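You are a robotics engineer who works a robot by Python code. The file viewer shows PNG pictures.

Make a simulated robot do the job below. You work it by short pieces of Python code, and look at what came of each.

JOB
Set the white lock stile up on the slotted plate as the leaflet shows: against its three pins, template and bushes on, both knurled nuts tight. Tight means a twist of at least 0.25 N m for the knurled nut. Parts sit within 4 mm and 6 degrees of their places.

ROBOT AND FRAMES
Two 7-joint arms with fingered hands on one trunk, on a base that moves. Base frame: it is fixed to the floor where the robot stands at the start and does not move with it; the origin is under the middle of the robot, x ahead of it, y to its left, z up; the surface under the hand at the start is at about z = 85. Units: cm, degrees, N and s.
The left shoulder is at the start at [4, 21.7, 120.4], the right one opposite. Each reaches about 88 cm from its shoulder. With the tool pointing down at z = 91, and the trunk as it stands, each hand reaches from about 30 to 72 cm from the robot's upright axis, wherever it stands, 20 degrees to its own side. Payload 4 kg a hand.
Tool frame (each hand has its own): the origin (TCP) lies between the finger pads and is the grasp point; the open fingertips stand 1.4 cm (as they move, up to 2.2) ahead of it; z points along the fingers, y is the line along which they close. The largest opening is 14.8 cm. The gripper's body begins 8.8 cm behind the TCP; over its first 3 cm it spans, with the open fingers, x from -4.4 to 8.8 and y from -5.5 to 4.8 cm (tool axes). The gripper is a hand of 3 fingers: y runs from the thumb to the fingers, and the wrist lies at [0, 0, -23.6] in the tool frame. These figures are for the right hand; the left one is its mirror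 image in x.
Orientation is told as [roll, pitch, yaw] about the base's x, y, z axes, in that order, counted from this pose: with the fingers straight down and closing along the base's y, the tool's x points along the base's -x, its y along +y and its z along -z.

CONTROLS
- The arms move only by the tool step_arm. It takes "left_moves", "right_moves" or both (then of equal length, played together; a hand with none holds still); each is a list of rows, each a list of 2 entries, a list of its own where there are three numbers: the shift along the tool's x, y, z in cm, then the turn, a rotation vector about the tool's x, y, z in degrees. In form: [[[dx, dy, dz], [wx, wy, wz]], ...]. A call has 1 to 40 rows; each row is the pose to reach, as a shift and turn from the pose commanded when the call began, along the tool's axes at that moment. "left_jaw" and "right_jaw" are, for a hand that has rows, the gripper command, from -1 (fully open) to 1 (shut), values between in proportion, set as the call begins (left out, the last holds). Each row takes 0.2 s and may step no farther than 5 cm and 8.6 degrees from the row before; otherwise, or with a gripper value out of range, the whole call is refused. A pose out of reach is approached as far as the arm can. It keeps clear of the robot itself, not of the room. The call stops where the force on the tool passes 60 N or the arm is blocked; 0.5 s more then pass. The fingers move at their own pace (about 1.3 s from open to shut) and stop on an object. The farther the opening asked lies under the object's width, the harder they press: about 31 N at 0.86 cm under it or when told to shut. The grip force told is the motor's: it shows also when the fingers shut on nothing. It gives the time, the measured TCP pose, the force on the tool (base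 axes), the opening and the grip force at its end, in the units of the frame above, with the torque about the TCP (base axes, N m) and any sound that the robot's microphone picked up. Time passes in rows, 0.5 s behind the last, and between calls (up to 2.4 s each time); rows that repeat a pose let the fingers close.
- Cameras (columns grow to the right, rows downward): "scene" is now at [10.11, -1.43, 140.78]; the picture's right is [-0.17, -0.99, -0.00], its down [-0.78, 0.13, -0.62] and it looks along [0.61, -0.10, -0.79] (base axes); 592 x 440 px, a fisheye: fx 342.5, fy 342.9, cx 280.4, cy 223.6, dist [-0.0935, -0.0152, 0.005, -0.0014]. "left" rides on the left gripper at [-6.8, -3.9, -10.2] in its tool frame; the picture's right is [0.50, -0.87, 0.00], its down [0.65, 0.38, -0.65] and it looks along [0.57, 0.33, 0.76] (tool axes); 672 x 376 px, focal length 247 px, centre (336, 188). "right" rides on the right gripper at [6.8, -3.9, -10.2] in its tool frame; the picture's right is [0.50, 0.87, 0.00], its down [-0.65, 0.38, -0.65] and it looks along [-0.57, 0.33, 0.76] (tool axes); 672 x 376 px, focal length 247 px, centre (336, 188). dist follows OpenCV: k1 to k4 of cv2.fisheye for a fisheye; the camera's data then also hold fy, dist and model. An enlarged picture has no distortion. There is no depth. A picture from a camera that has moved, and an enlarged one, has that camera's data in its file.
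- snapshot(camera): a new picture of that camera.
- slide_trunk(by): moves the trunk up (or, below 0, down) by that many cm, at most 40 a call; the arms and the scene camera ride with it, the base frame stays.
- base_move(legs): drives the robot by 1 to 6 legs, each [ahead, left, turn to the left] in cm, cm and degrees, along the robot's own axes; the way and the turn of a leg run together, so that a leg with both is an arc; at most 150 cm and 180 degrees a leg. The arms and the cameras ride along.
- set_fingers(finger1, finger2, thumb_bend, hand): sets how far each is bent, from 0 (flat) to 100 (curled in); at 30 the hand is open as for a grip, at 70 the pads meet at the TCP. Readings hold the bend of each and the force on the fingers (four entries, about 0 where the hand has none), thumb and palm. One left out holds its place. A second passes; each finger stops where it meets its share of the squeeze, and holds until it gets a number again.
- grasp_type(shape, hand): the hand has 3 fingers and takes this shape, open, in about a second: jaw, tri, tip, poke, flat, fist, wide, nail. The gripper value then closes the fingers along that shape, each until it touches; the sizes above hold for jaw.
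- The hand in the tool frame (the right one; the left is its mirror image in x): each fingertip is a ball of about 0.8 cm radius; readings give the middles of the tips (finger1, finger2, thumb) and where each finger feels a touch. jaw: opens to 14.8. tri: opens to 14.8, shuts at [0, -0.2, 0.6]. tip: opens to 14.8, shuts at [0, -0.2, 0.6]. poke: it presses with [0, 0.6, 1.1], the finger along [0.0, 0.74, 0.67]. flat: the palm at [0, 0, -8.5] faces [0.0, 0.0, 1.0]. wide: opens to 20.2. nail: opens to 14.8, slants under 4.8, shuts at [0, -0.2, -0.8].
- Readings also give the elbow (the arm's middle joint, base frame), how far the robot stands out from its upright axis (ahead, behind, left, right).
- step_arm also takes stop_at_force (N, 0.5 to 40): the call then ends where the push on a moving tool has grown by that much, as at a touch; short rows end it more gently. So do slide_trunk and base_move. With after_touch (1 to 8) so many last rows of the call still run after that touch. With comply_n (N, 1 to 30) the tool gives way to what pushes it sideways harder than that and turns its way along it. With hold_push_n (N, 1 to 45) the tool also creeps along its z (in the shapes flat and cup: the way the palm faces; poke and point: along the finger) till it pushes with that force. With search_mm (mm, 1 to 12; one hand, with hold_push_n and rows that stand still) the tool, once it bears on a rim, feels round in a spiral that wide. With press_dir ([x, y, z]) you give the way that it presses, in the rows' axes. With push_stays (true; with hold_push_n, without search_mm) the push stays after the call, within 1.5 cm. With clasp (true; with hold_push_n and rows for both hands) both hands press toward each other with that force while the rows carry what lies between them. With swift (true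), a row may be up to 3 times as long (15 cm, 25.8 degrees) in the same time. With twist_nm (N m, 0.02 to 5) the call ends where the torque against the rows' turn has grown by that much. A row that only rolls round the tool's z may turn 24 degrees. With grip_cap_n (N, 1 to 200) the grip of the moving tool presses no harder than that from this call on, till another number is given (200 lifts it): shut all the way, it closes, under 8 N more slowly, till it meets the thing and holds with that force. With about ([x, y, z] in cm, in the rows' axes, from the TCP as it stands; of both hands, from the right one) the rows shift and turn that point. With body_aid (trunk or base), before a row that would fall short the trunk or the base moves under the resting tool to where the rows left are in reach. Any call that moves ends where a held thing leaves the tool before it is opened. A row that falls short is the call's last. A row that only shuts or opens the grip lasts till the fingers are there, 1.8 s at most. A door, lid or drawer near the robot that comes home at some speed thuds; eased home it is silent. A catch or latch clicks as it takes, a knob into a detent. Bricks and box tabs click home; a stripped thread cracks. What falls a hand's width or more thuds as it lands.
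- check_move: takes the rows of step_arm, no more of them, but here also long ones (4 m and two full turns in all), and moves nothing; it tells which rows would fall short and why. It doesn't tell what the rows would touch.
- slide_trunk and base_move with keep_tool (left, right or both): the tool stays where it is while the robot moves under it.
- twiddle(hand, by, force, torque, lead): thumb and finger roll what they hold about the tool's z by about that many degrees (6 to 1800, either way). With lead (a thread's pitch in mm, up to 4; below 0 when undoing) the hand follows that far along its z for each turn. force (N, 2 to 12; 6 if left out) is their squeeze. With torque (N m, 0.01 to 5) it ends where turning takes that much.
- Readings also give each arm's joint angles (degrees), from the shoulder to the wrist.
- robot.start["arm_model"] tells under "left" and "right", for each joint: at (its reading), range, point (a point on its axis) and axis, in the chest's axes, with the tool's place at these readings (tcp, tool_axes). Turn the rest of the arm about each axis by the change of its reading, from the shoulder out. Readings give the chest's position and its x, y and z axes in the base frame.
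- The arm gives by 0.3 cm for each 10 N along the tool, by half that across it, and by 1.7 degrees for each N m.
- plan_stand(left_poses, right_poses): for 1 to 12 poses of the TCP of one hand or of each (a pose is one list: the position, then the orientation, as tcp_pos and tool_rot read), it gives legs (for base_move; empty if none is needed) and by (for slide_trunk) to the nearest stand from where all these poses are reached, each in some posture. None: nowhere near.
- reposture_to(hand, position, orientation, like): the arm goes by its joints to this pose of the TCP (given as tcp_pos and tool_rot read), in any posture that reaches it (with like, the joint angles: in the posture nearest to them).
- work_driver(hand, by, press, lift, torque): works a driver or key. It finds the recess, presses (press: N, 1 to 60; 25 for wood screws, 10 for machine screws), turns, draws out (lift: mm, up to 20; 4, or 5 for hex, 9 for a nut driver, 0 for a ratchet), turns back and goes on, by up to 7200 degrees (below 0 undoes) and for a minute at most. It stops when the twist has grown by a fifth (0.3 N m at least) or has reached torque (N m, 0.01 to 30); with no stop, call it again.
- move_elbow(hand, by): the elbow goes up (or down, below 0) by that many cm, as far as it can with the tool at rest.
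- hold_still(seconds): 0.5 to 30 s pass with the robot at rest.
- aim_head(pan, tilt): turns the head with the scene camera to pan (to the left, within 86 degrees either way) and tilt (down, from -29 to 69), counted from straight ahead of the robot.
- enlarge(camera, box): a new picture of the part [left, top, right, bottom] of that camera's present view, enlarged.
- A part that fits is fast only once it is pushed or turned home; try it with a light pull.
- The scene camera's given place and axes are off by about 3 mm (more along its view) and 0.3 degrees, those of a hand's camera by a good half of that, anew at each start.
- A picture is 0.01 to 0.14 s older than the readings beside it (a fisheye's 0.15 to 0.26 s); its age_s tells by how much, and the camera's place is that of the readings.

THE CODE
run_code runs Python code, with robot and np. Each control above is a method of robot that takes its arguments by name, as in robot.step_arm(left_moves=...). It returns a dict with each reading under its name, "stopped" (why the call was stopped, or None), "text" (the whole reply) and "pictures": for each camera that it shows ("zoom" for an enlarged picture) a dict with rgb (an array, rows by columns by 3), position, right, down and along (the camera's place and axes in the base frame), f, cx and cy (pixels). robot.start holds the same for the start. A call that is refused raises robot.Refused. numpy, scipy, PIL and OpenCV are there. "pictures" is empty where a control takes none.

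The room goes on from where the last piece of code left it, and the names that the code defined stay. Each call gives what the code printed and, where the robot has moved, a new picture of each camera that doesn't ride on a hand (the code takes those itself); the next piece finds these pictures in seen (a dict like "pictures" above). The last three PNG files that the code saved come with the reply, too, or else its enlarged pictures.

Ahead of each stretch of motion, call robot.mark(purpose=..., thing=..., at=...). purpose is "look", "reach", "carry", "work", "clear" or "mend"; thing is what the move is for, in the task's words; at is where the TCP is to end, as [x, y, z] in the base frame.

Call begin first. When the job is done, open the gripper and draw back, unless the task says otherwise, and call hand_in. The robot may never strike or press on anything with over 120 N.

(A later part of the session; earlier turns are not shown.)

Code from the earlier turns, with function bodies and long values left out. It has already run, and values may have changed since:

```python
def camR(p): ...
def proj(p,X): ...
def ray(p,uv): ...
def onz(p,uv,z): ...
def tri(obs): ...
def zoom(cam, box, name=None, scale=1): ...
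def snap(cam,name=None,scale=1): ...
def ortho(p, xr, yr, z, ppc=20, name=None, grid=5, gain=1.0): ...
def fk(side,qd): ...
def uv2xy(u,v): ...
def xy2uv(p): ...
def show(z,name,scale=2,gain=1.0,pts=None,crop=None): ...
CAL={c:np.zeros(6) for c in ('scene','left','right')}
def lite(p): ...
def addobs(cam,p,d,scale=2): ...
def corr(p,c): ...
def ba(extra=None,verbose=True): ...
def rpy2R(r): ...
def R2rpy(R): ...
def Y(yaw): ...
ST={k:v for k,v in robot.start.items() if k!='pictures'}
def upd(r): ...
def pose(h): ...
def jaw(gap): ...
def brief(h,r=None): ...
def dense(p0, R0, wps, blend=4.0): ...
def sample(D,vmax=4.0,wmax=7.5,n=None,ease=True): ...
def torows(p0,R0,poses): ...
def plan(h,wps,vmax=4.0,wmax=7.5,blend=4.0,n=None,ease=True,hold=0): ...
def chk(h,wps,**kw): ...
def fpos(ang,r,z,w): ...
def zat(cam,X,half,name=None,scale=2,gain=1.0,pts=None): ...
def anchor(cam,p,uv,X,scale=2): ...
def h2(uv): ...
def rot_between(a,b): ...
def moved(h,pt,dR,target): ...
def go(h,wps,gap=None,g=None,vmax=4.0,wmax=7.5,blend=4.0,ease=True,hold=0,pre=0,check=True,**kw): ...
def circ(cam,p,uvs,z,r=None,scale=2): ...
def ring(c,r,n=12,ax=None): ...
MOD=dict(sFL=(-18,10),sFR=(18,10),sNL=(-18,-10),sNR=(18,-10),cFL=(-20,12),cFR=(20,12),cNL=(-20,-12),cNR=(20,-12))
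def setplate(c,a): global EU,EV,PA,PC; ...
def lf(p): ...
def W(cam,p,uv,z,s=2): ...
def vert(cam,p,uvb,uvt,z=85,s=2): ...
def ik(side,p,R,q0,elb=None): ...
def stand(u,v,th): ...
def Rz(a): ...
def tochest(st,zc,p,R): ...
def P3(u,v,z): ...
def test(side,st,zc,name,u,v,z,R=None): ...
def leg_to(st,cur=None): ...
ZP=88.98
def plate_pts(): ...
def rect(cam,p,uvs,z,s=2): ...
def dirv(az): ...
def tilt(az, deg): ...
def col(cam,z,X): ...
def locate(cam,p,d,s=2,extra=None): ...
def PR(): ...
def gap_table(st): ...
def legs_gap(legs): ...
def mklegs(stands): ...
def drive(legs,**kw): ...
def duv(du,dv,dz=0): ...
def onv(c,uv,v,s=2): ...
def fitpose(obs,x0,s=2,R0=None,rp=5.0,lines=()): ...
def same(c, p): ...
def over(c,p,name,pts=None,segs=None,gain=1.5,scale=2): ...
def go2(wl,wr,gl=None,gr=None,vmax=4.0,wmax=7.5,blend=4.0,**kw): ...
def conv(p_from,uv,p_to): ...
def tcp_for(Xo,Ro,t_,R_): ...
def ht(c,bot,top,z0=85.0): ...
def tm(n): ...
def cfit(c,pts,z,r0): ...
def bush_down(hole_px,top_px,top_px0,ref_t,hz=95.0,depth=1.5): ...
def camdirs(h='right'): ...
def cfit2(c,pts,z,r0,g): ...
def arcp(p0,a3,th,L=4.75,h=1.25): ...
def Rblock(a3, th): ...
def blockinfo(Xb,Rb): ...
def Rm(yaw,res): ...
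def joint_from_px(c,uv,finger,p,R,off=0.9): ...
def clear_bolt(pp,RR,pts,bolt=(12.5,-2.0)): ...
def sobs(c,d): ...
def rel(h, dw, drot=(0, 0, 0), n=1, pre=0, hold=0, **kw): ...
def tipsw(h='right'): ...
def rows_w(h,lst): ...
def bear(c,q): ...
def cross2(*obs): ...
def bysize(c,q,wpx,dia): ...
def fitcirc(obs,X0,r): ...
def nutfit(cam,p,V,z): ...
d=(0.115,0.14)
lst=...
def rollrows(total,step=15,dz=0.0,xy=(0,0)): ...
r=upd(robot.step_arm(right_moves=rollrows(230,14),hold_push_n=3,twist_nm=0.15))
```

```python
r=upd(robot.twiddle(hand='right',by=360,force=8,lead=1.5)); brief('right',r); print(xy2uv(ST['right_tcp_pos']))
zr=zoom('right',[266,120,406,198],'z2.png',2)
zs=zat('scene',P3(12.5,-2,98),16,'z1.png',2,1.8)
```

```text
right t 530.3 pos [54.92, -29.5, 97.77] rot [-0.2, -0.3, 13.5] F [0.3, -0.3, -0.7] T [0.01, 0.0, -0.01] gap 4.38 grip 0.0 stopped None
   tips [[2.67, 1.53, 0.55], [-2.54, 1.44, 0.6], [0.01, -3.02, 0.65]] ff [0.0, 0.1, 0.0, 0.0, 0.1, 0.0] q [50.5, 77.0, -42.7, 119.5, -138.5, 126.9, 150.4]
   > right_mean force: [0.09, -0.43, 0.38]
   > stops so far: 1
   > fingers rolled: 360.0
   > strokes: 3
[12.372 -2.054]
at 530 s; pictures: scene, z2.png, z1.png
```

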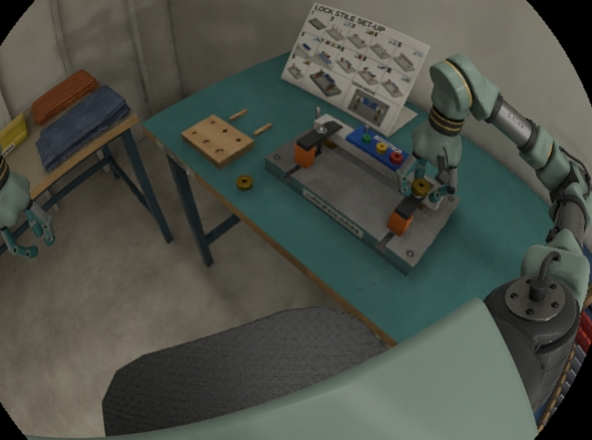

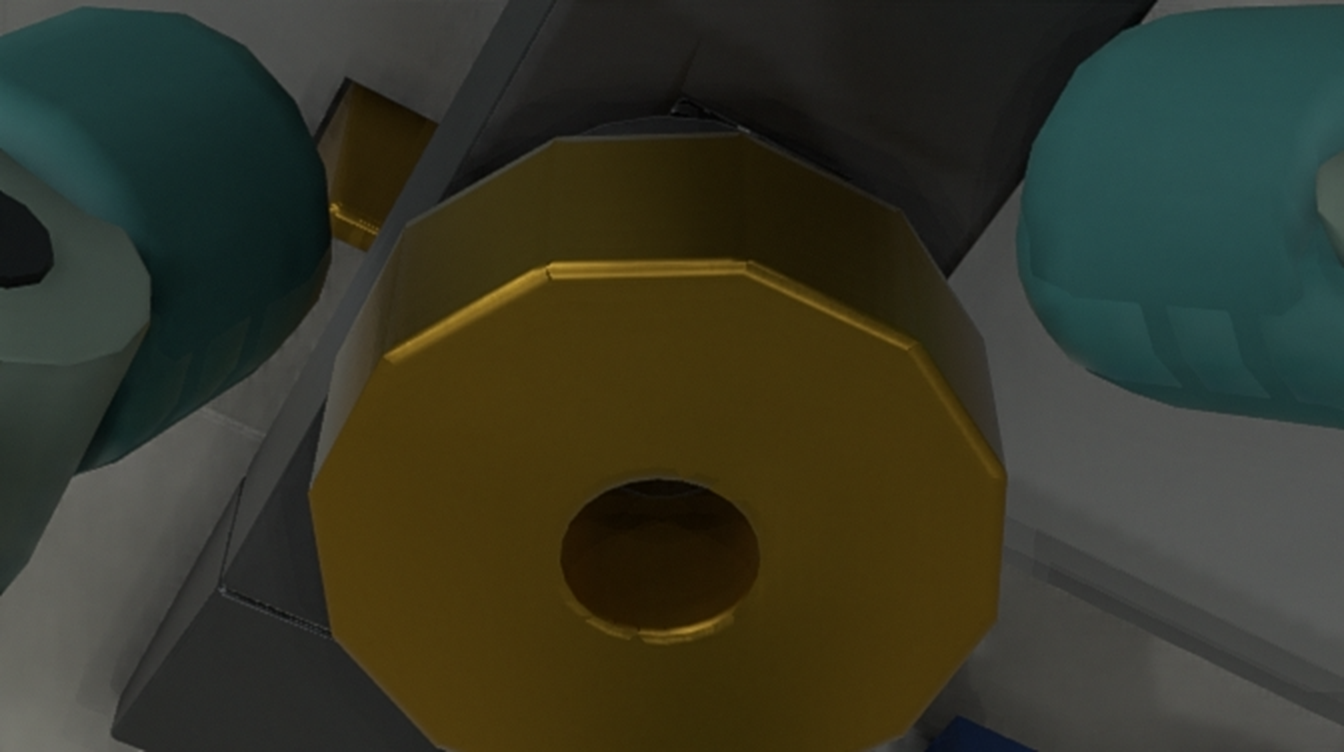

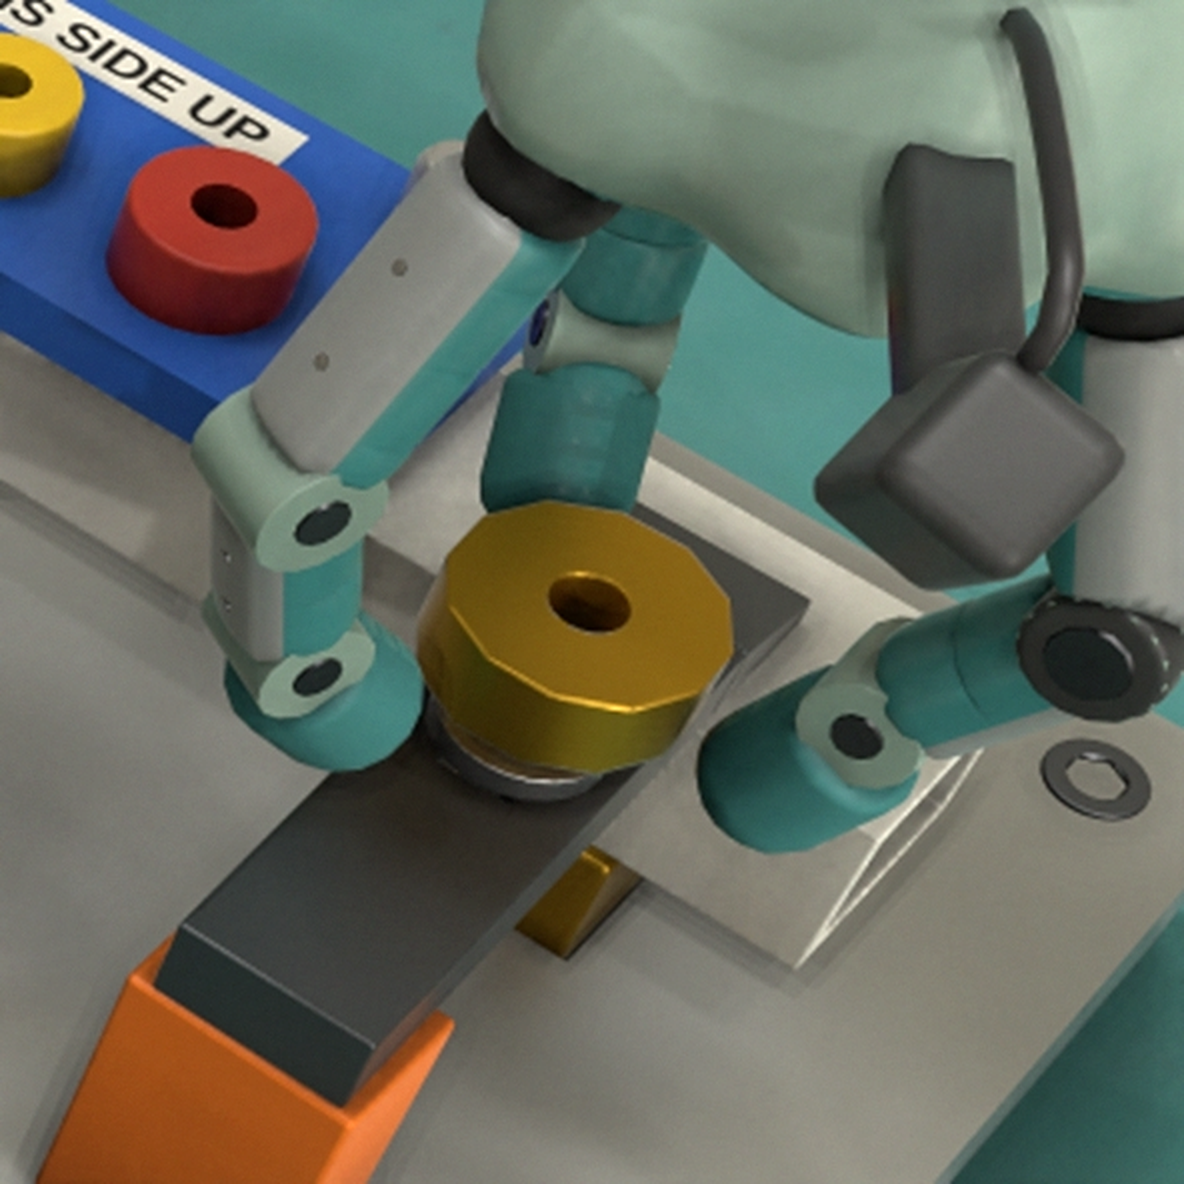

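```python
chz=corr(zr,CAL['right']); csz=corr(zs,CAL['scene'])
VH=[(548,262),(747,260),(918,341),(1006,474),(996,622),(333,640),(309,492),(384,354)]
VS=[(556,502),(628,513),(690,550),(729,598),(733,651),(699,694),(631,709),(552,700),(484,657),(449,606),(450,554),(486,517)]
Xt,e=tri([(chz,h2((660,557))),(csz,h2((590,602)))]); print(xy2uv(Xt),Xt[2],e)
Xn,nn=fitcirc([(chz,q,1.91,0) for q in VH],Xt,1.91)
Xn2,nn2=fitcirc([(csz,q,1.91,0) for q in VS],Xt,1.91)
p,R=pose('right'); print('in tool',(R.T@(Xn-p)).round(2),(R.T@(Xt-p)).round(2),'elbow',xy2uv(ST['right_elbow']),ST['right_elbow'][2])
for n,q in dict(HL=(185,926),HR=(374,1047)).items(): print(n,W('scene',zs,q,95.4))
print(robot.check_move(right_moves=rollrows(-330,24))['text'])
```

```text
[12.494 -2.25 ] 98.31385281031508 [0.01, 0.01]
[12.377 -2.021] 98.0 normal(u,v) deg [ 0.6 -1.2] [ 0.007 -0.006 -0.     0.003 -0.002  0.001 -0.001 -0.003]
[12.257 -1.106] 97.23 normal(u,v) deg [-0.2 -1.2] [-0.014  0.02  -0.017  0.003  0.     0.017 -0.036  0.032 -0.012 -0.005  0.005  0.004]
in tool [-0.03 -0.01 -0.23] [ 0.19 -0.12 -0.54] elbow [39.669  1.96 ] 116.16
HL [11.07 -8.17 95.4 ]
HR [13.96 -8.15 95.4 ]
every row is in reach
right fingertips at the last pose, as now bent (base frame): [[52.9, -27.4, 97.1], [57.9, -28.9, 97.1], [54.1, -32.4, 97.1]]
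at 530 s; pictures: scene
```

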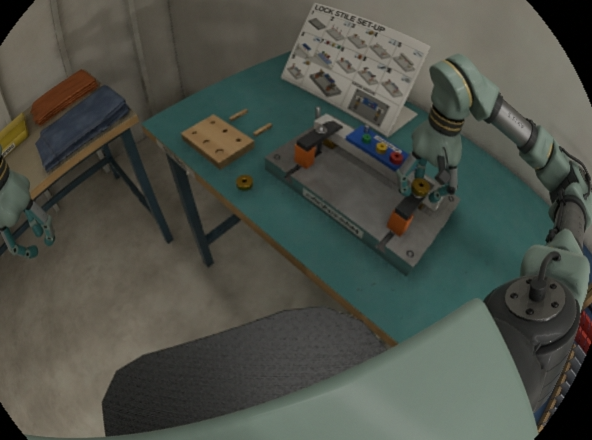

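```python
Z0=[[0,0,0],[0,0,0]]
def short(r):
    print('  t',ST['t'],'uvz',xy2uv(ST['right_tcp_pos']),ST['right_tcp_pos'][2],'rot',ST['right_tool_rot'],'F',ST['right_ft_force'],'T',ST['right_wrist_torque'],'gap',ST['right_finger_gap'],'ff',[ST['right_finger forces'][i] for i in (0,1,4)],'q3,7',ST['right_joint angles'][2],ST['right_joint angles'][6],'|',r.get('stopped'), [l for l in r['text'].split('\n') if 'sound' in l.lower() or 'heard' in l.lower()])
def stroke(a=330,cap=14,tw=0.1,opening=False,xy=(0,0),pitch=0.15):
    rows=([Z0] if opening else [])+rollrows(-a,23.6,xy=xy)
    r=upd(robot.step_arm(right_moves=rows,right_jaw=jaw(4.7))); short(r)
    r=upd(robot.step_arm(right_moves=[Z0],right_jaw=1,grip_cap_n=cap)); short(r)
    r=upd(robot.step_arm(right_moves=rollrows(a,20,dz=pitch*a/360),twist_nm=tw)); short(r)
    return r
r=stroke()
if r['stopped'] is None: r=stroke(opening=True)
zr=zoom('right',[266,120,406,198],'z2.png',2)
zs=zat('scene',P3(12.5,-2,98),16,'z1.png',2,1.8)
```

```text
t 533.7 uvz [12.364 -2.001] 97.84 rot [-0.1, -0.4, -16.5] F [0.6, 0.0, 0.5] T [0.0, -0.04, 0.0] gap 4.59 ff [0.1, 0.0, 0.0] q3,7 -75.4 -172.6 | None []
  t 534.9 uvz [12.376 -1.993] 97.81 rot [-0.1, -0.4, -16.7] F [-0.6, -0.8, 0.0] T [-0.05, 0.01, 0.01] gap 3.23 ff [9.6, 10.1, 10.8] q3,7 -75.4 -172.4 | None []
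  t 538.9 uvz [12.37  -2.064] 97.55 rot [-0.5, -0.1, 13.3] F [0.4, -0.5, 1.3] T [0.0, -0.01, 0.02] gap 3.22 ff [7.8, 9.6, 10.1] q3,7 -44.3 150.4 | None []
  t 543.2 uvz [12.351 -2.101] 97.58 rot [0.0, -0.2, -16.6] F [-0.6, -0.5, 0.0] T [0.02, 0.0, 0.01] gap 4.6 ff [0.1, 0.1, 0.0] q3,7 -77.5 -171.8 | None []
  t 544.4 uvz [12.387 -2.078] 97.5 rot [-0.1, -0.2, -16.8] F [-0.2, -0.6, 0.5] T [-0.06, 0.01, 0.03] gap 3.15 ff [8.4, 9.0, 10.1] q3,7 -77.5 -171.6 | None []
  t 548.4 uvz [12.413 -2.054] 97.45 rot [-0.4, -0.1, 13.3] F [-0.6, -1.7, 0.5] T [0.01, -0.01, 0.04] gap 3.09 ff [8.4, 9.6, 11.0] q3,7 -43.5 150.4 | None []
at 548 s; pictures: scene, z2.png, z1.png
```

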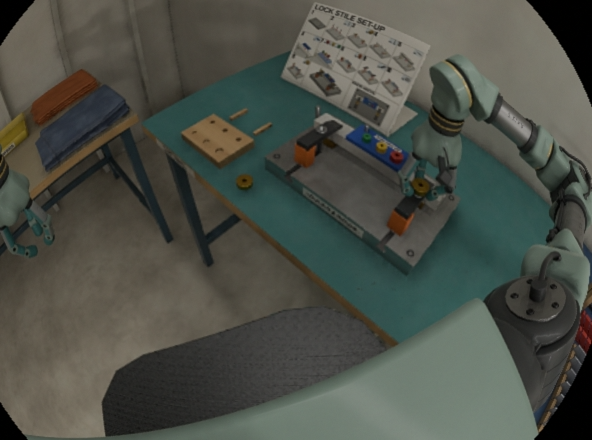

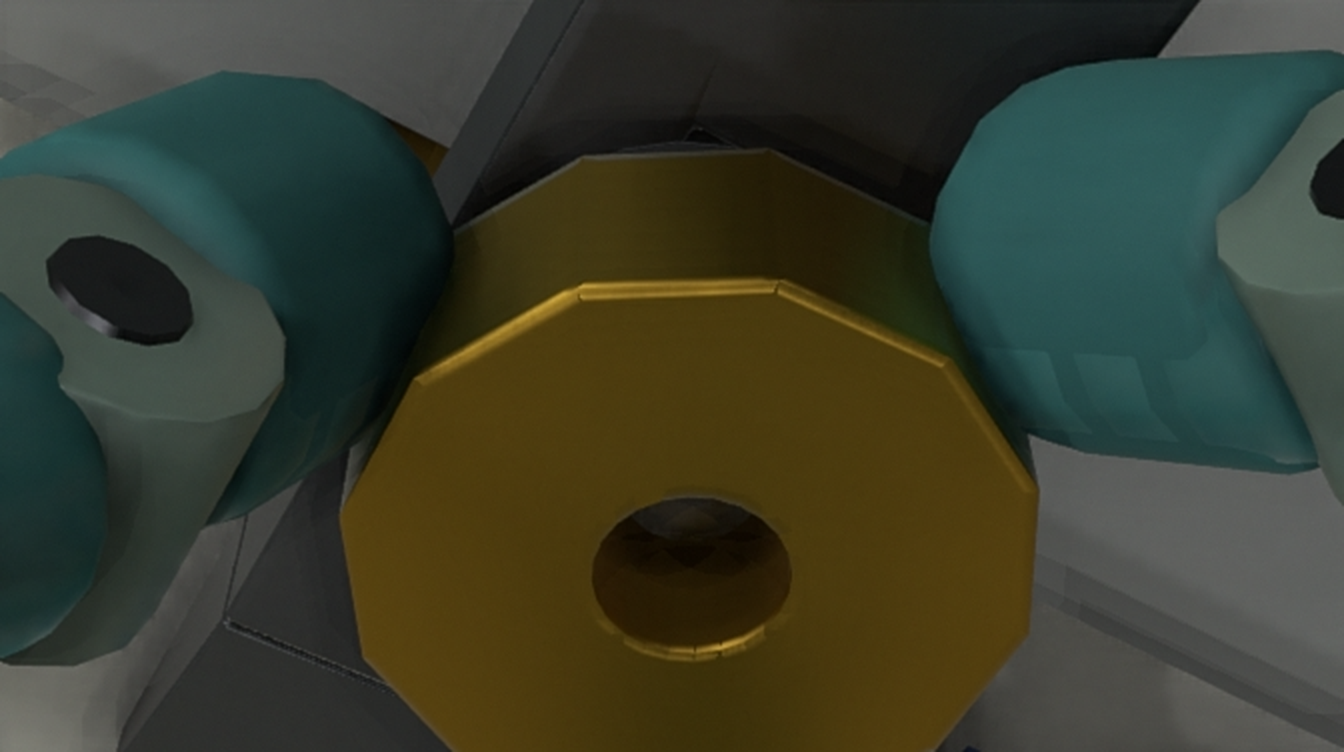

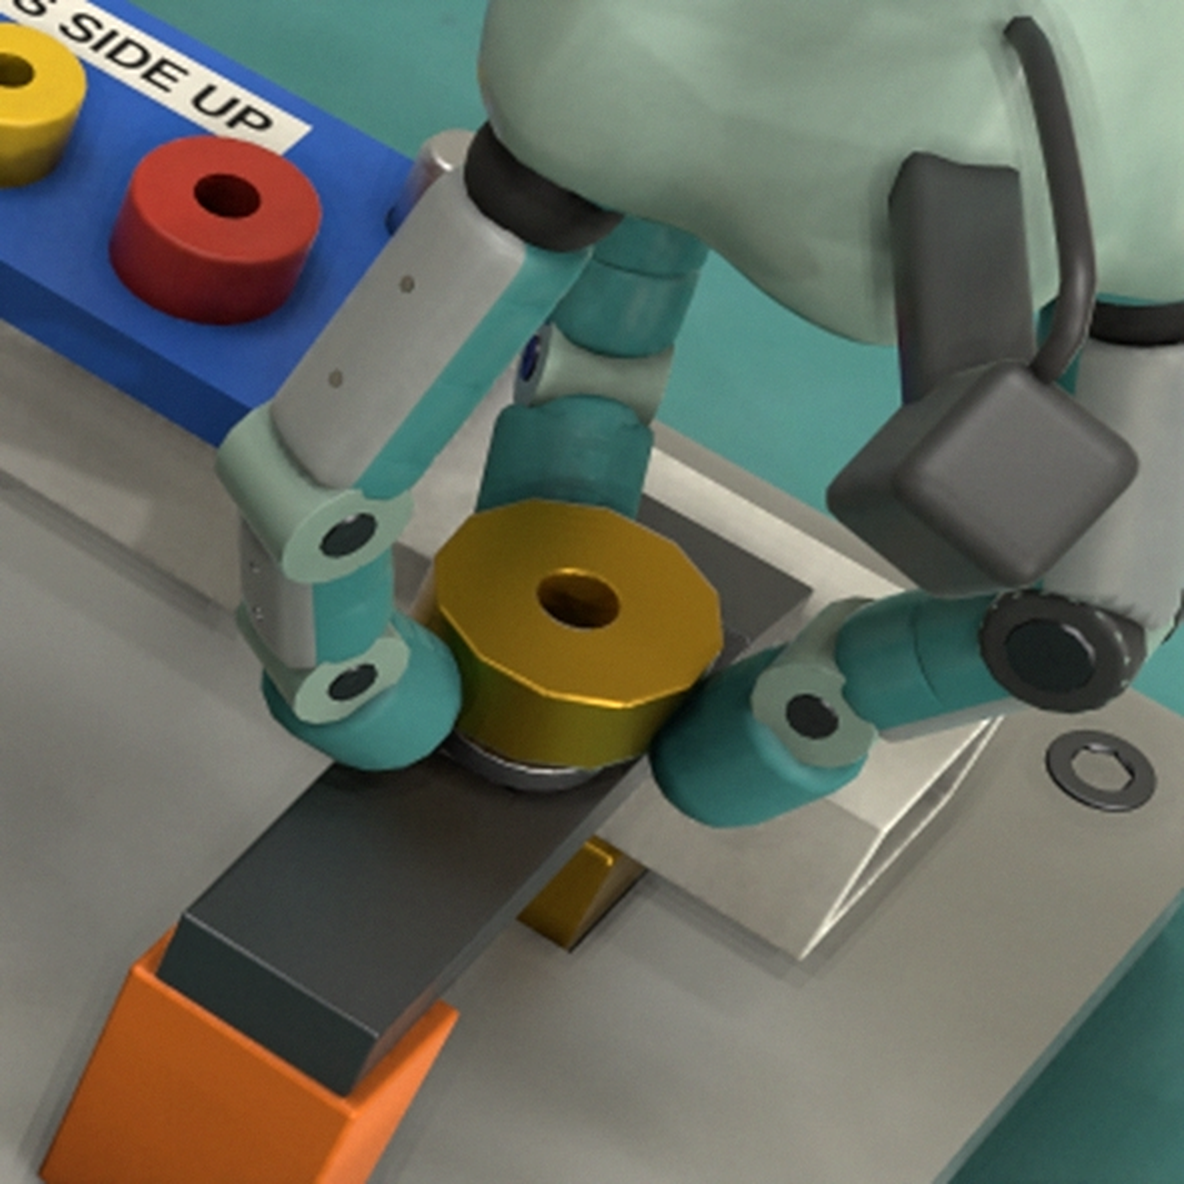

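```python
for i in range(3):
    r=stroke(a=300,opening=True,pitch=0.1 if i<2 else 0.0,cap=16)
    if r['stopped'] is not None or abs(ST['right_wrist_torque'][2])>0.08 or ST['right_ft_force'][2]>6: break
zr=zoom('right',[266,120,406,198],'z2.png',2)
zs=zat('scene',P3(12.5,-2,98),16,'z1.png',2,1.8)
```

```text
t 552.7 uvz [12.382 -2.098] 97.44 rot [0.0, -0.3, -46.6] F [0.0, -0.6, -0.3] T [-0.03, 0.06, -0.01] gap 4.58 ff [0.0, 0.1, 0.0] q3,7 -73.5 -142.8 | None []
  t 553.9 uvz [12.358 -2.071] 97.43 rot [-0.1, -0.3, -46.6] F [-0.2, -0.5, -0.5] T [-0.01, 0.01, -0.01] gap 3.13 ff [13.9, 14.4, 15.0] q3,7 -73.5 -142.8 | None []
  t 557.3 uvz [12.424 -2.138] 97.4 rot [0.0, 0.3, 57.1] F [0.4, 0.6, 0.1] T [0.05, -0.07, 0.01] gap 3.1 ff [12.7, 16.8, 16.0] q3,7 -51.7 109.2 | stopped in row 15 (right hand): the torque grew by the amount asked; the commanded pose is now the measured one []
at 557 s; pictures: scene, z2.png, z1.png
```

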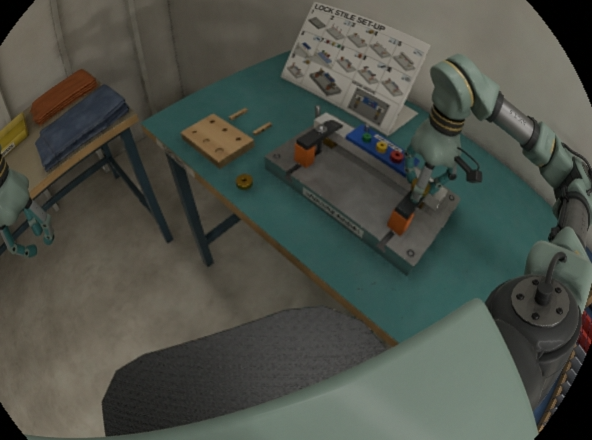

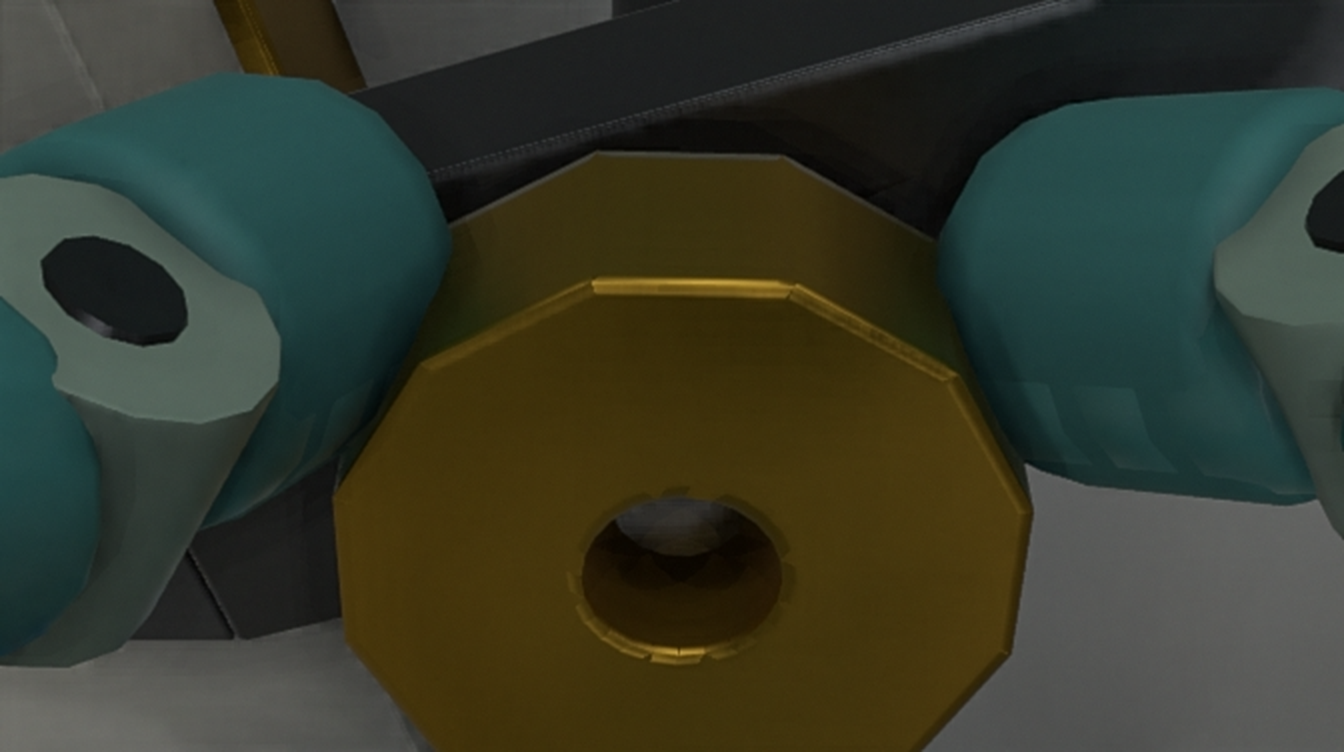

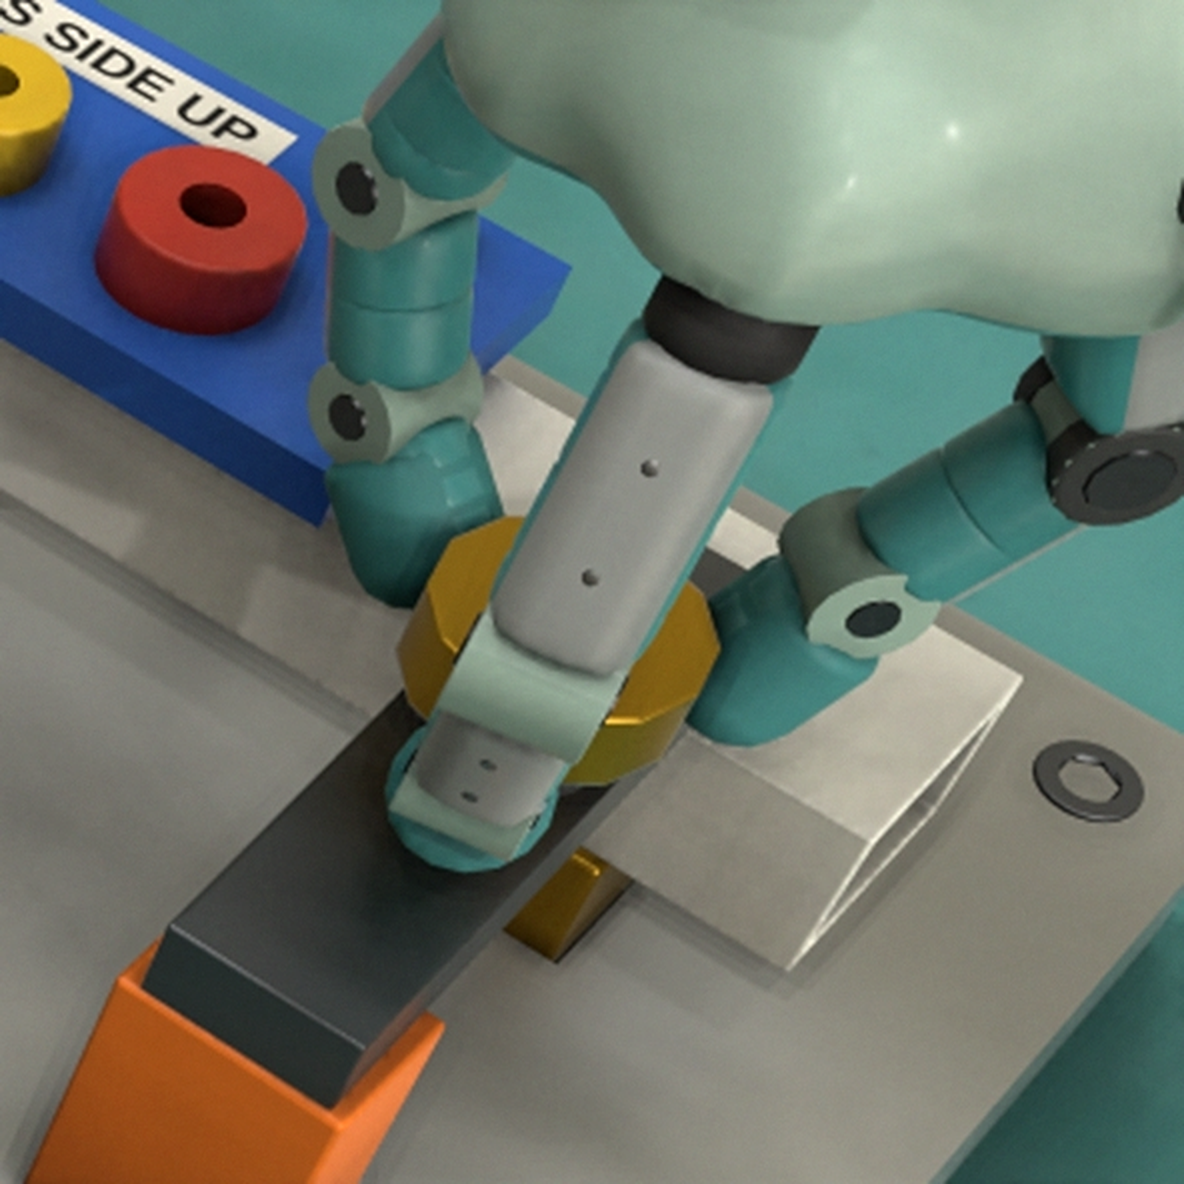

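```python
print(MOD)
print('screw',W('scene',zs,(1088,781),ZP),'front',W('scene',zs,(871,840),94),'back',W('scene',zs,(1023,679),94),'front low',W('scene',zs,(789,970),91.0), 'strap',W('scene',zs,(174,927),95.4),W('scene',zs,(363,1048),95.4))
zl=zat('scene',P3(-15,0,92),24,'z1.png',2,1.6)
```

```text
{'sFL': (-18, 10), 'sFR': (18, 10), 'sNL': (-18, -10), 'sNR': (18, -10), 'cFL': (-20, 12), 'cFR': (20, 12), 'cNL': (-20, -12), 'cNR': (20, -12), 'h1': (-17.65, 3.5), 'h2': (-6, 6.35), 'h3': (6, 6.35), 'pkL_FL': (-14.08, 6.06), 'pkL_FR': (-10.959999999999999, 6.06), 'pkL_NL': (-14.08, 0.95), 'pkL_NR': (-10.959999999999999, 0.95), 'slL_L': (-13.129999999999999, -1.39), 'slL_R': (-11.91, -1.39), 'moL_L': (-13.129999999999999, -12), 'moL_R': (-11.91, -12), 'pkR_FL': (10.959999999999999, 6.06), 'pkR_FR': (14.08, 6.06), 'pkR_NL': (10.959999999999999, 0.95), 'pkR_NR': (14.08, 0.95), 'slR_L': (11.91, -1.39), 'slR_R': (13.129999999999999, -1.39), 'moR_L': (11.91, -12), 'moR_R': (13.129999999999999, -12)}
screw [17.93 10.15 88.98] front [16.72  1.28 94.  ] back [16.78  5.6  94.  ] front low [16.74  1.38 91.  ] strap [11.08 -8.21 95.4 ] [13.95 -8.19 95.4 ]
at 557 s; pictures: z1.png
```

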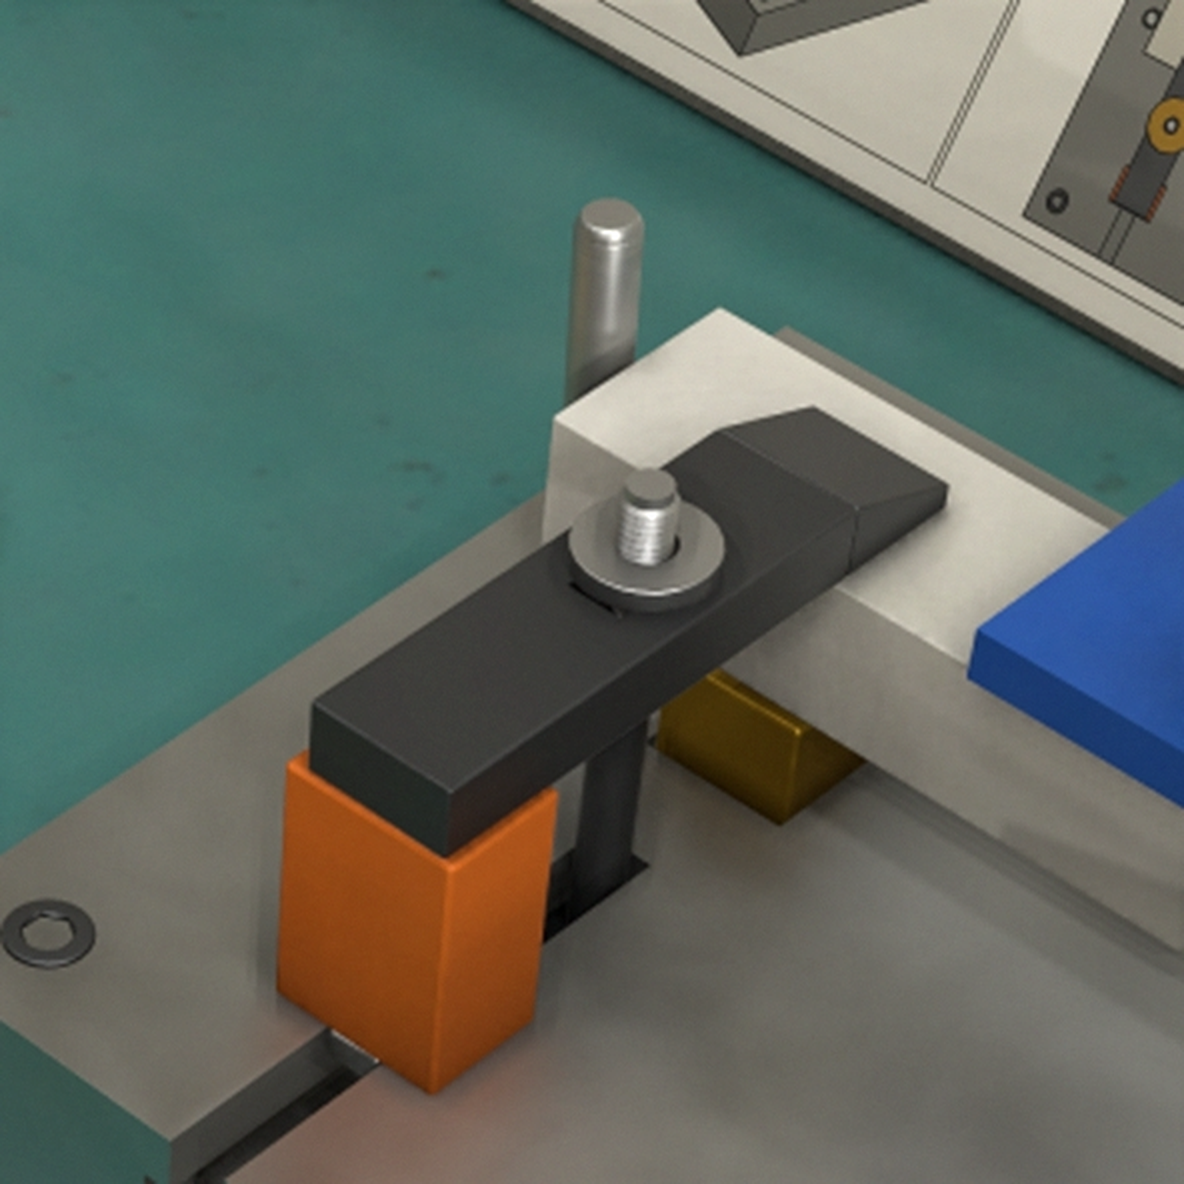

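```python
print('screw NL',W('scene',zl,(48,933),ZP),'slot end',W('scene',zl,(650,866),ZP),'mouth',W('scene',zl,(170,1141),ZP))
print('stile',W('scene',zl,(555,417),94),W('scene',zl,(720,307),94),'pin top',W('scene',zl,(609,214),96.5),'templ',W('scene',zl,(976,632),95),'bolt',W('scene',zl,(650,484),96.9))
```

```text
screw NL [-18.15  -9.91  88.98] slot end [-11.99  -1.34  88.98] mouth [-13.22 -11.95  88.98]
stile [-17.23   1.44  94.  ] [-17.25   5.82  94.  ] pin top [-18.17   3.55  96.5 ] templ [-7.96  1.03 95.  ] bolt [-12.61  -1.87  96.9 ]
at 557 s; pictures: none, as the robot has not moved
```

```python
r=upd(robot.step_arm(right_moves=[Z0]*2,right_jaw=1,grip_cap_n=30)); short(r)
r=upd(robot.step_arm(right_moves=rollrows(45,2.5),twist_nm=0.45)); short(r); print(r['text'])
zr=zoom('right',[266,120,406,198],'z2.png',2)
zs=zat('scene',P3(12.5,-2,98),16,'z1.png',2,1.8)
```

```text
t 558.0 uvz [12.561 -2.037] 97.33 rot [-0.2, 0.2, 57.0] F [0.9, -2.5, -0.3] T [-0.03, -0.04, -0.13] gap 3.17 ff [26.0, 27.2, 29.4] q3,7 -51.7 109.4 | None []
  t 563.5 uvz [12.531 -1.989] 97.32 rot [-0.2, 0.1, 27.5] F [2.2, -1.9, 0.6] T [0.0, -0.05, 0.41] gap 3.09 ff [27.2, 30.8, 32.4] q3,7 -47.4 137.6 | stopped in row 13 (right hand): the torque grew by the amount asked; the commanded pose is now the measured one []
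t: 563.5
left_tcp_pos: [-11.43, -8.0, 104.1]
left_tool_rot: [0.3, 0.3, -175.3]
left_ft_force: [0.0, 0.3, -1.4]
left_wrist_torque: [0.01, 0.01, -0.05]
left_finger_gap: 2.51
left_grip_force: 0.0
left_shape: jaw
left_bend: [63.0, 63.0, 63.0]
left_finger forces: [0.0, 0.0, 0.1, 0.0, 0.0, 0.0]
left_fingertips: [[-1.9, 1.08, 0.65], [1.77, 1.03, 0.62], [0.0, -2.02, 0.59]]
left_joint angles: [93.8, 51.2, -81.8, 107.9, -127.1, 123.6, 28.8]
left_elbow: [-35.87, -21.7, 122.59]
right_tcp_pos: [55.02, -29.64, 97.32]
right_tool_rot: [-0.2, 0.1, 27.5]
right_ft_force: [2.2, -1.9, 0.6]
right_wrist_torque: [0.0, -0.05, 0.41]
right_finger_gap: 3.09
right_grip_force: 30.2
right_shape: tip
right_bend: [62.0, 63.0, 62.0]
right_finger forces: [27.2, 30.8, 0.1, 0.0, 32.4, 0.0]
right_fingertips: [[2.06, 1.16, 0.48], [-2.02, 1.13, 0.56], [-0.03, -2.29, 0.62]]
right_touch: [[1.62, 1.0, 0.41], [-1.61, 0.71, 0.54], [0.08, -1.81, 0.61]]
right_joint angles: [54.0, 78.0, -47.4, 119.1, -136.0, 124.2, 137.6]
right_elbow: [65.31, -55.15, 116.86]
right joints allow a turn about the tool's z of: [50.0, -310.0]
trunk travel left (down, up): [-37.8, 12.8]
robot x, y, heading: [6.9, -58.73, 80.5]
stands out: [53.2, 27.6, 55.2, 64.4]
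chest position: [7.12, -58.24, 120.65]
chest axes: [[0.1699, 0.9854, -0.0036], [-0.9855, 0.1699, 0.0012], [0.0018, 0.0033, 1.0]]
head pan, tilt: [-22.0, 53.9]
stops so far: 1
stopped in row 13 (right hand): the torque grew by the amount asked; the commanded pose is now the measured one
at 563 s; pictures: scene, z2.png, z1.png
```

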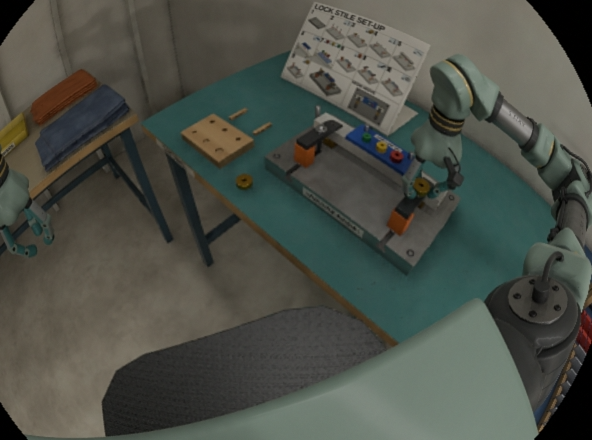

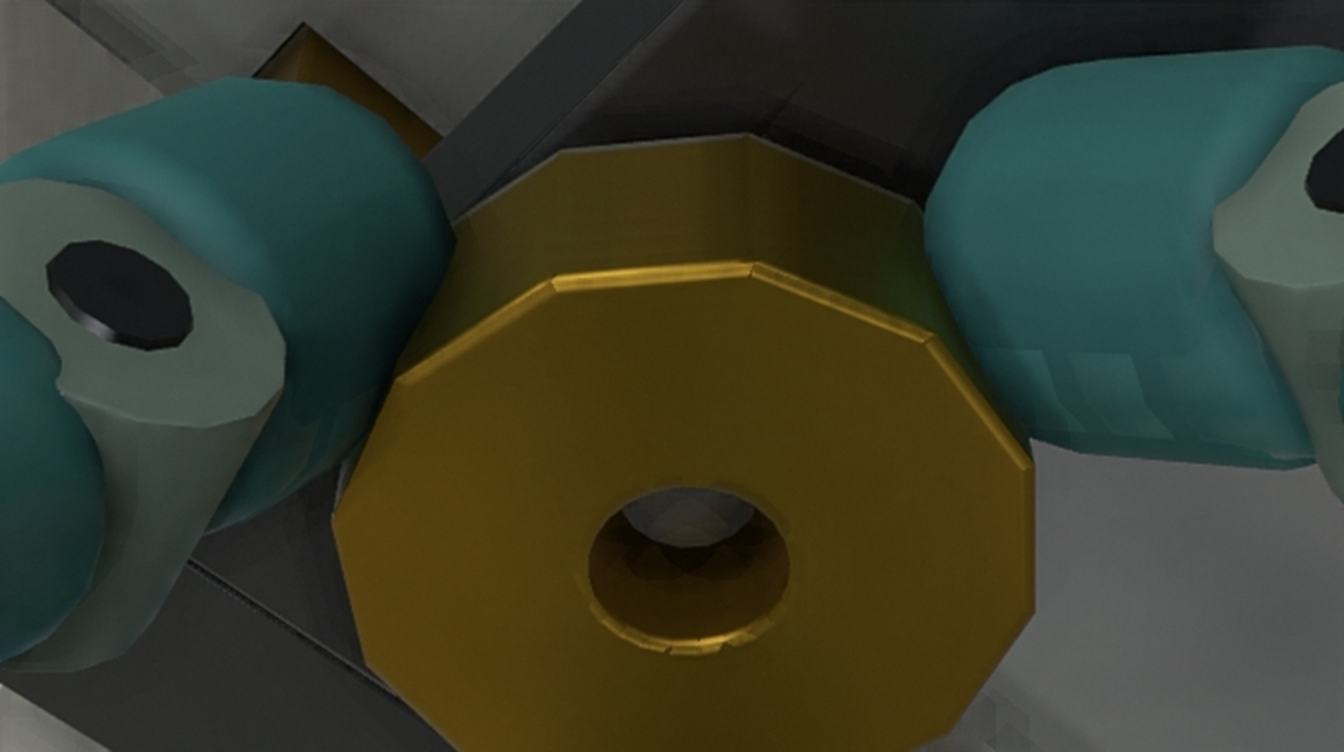

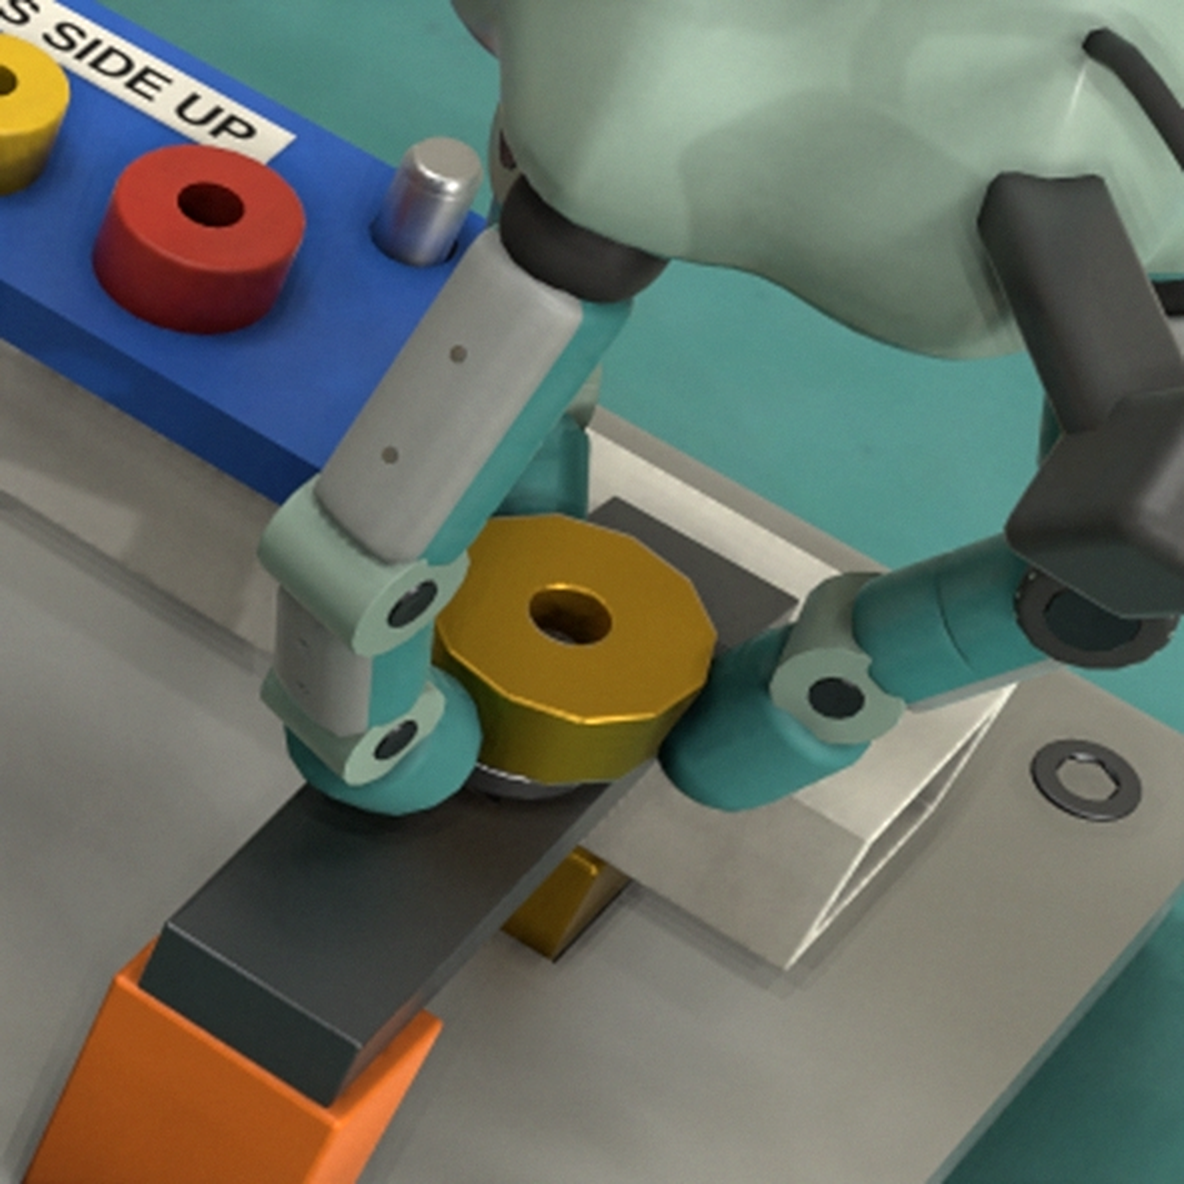

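```python
r=upd(robot.step_arm(right_moves=rollrows(8,2.0),twist_nm=0.15)); short(r)
zr=zoom('right',[266,120,406,198],'z2.png',2)
TR_final=ST['right_wrist_torque'][2]
```

```text
t 564.9 uvz [12.543 -1.982] 97.32 rot [-0.3, 0.2, 19.9] F [3.1, -0.2, 0.5] T [0.02, -0.07, 0.55] gap 3.13 ff [28.4, 30.8, 32.9] q3,7 -46.2 144.6 | None []
at 565 s; pictures: scene, z2.png
```

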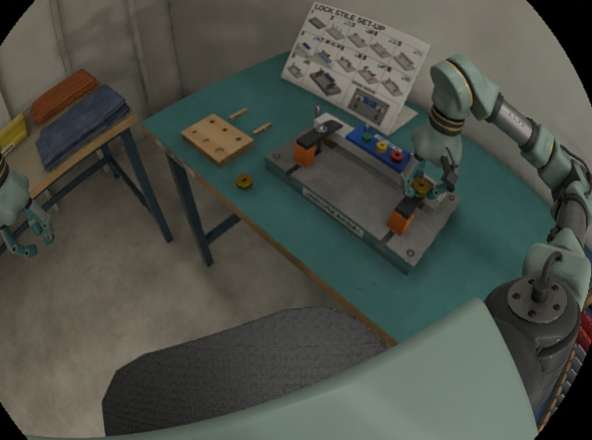

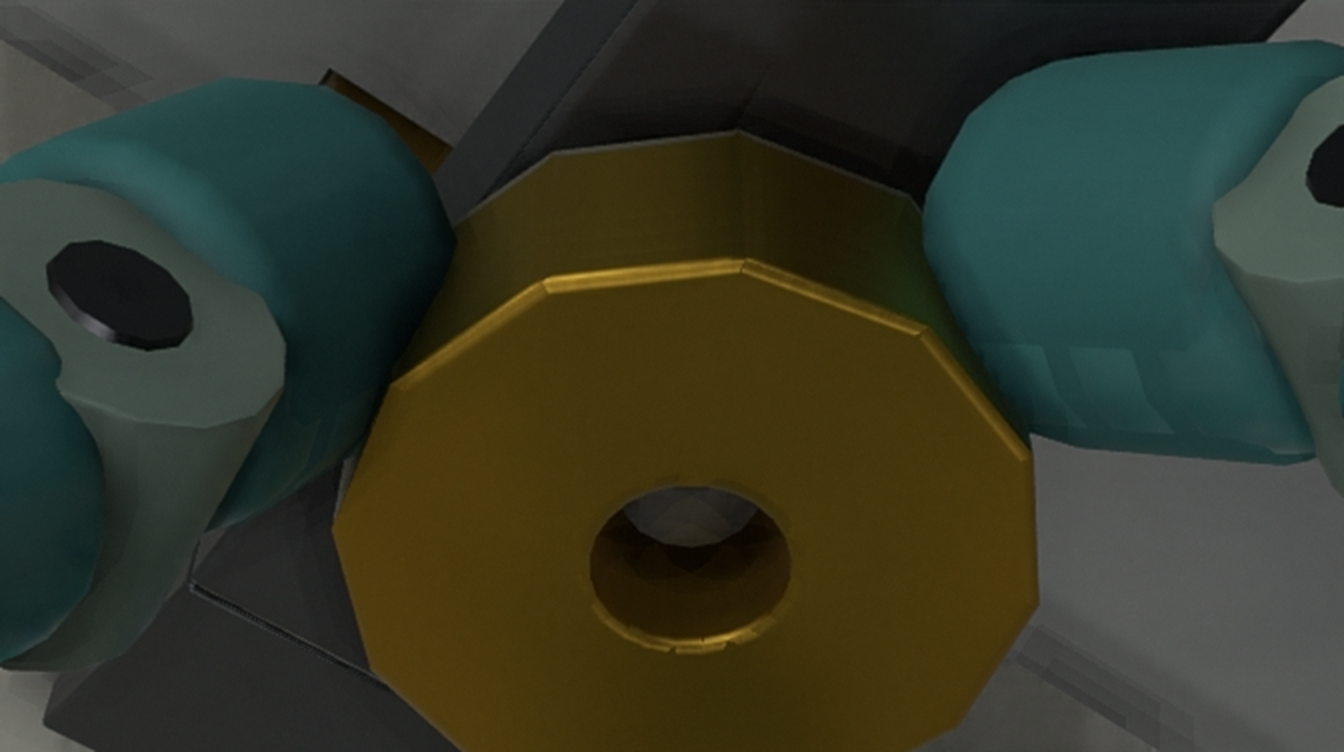

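```python
robot.mark(purpose='clear',thing='knurled nut',at=[round(float(x),1) for x in P3(12.5,-2,101)])
lst=[((0,0,0),(0,0,0)),((0,0,0.1),(0,0,0)),((0,0,1.0),(0,0,0)),((0,0,2.4),(0,0,0)),((0,0,3.6),(0,0,3))]
r=upd(robot.step_arm(right_moves=rows_w('right',lst),right_jaw=jaw(5.2))); short(r)
robot.mark(purpose='reach',thing='second knurled nut',at=[round(float(x),1) for x in P3(-19.2,-18.8,86.9)])
RN_=Y(180.9)
wps=[(P3(6,-8,103),Y(65)),(P3(-12,-17,101),Y(140)),(P3(-19.2,-18.8,95),RN_),(P3(-19.2,-18.8,90.5),RN_)]
r=go('right',wps,vmax=3.2,wmax=8.2)
cr=snap('right','r.png',2)
zr=zoom('right',[275,104,397,172],'z2.png',2)
zs=zat('scene',P3(12.5,-2,96),16,'z1.png',2,1.8)
```

```text
t 567.4 uvz [12.425 -1.872] 100.97 rot [-0.2, 0.4, 22.0] F [0.3, 0.2, 0.3] T [-0.03, 0.0, -0.02] gap 5.3 ff [0.0, 0.0, 0.1] q3,7 -47.1 138.0 | None []
right t 572.6 pos [31.21, -2.61, 90.52] rot [-0.1, 0.2, -179.1] F [0.5, -0.1, 0.2] T [0.0, 0.01, -0.03] gap 5.3 grip 0.1 stopped None
   tips [[2.87, 1.7, 0.47], [-2.91, 1.65, 0.56], [0.09, -3.43, 0.63]] ff [0.0, 0.1, 0.0, 0.1, 0.0, 0.0] q [82.8, 23.7, -88.8, 73.3, -129.2, 104.3, 6.4]
   > right joints allow a turn about the tool's z of: [180.0, -180.0]
   > stops so far: 1
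at 573 s; pictures: scene, r.png, z2.png, z1.png
```

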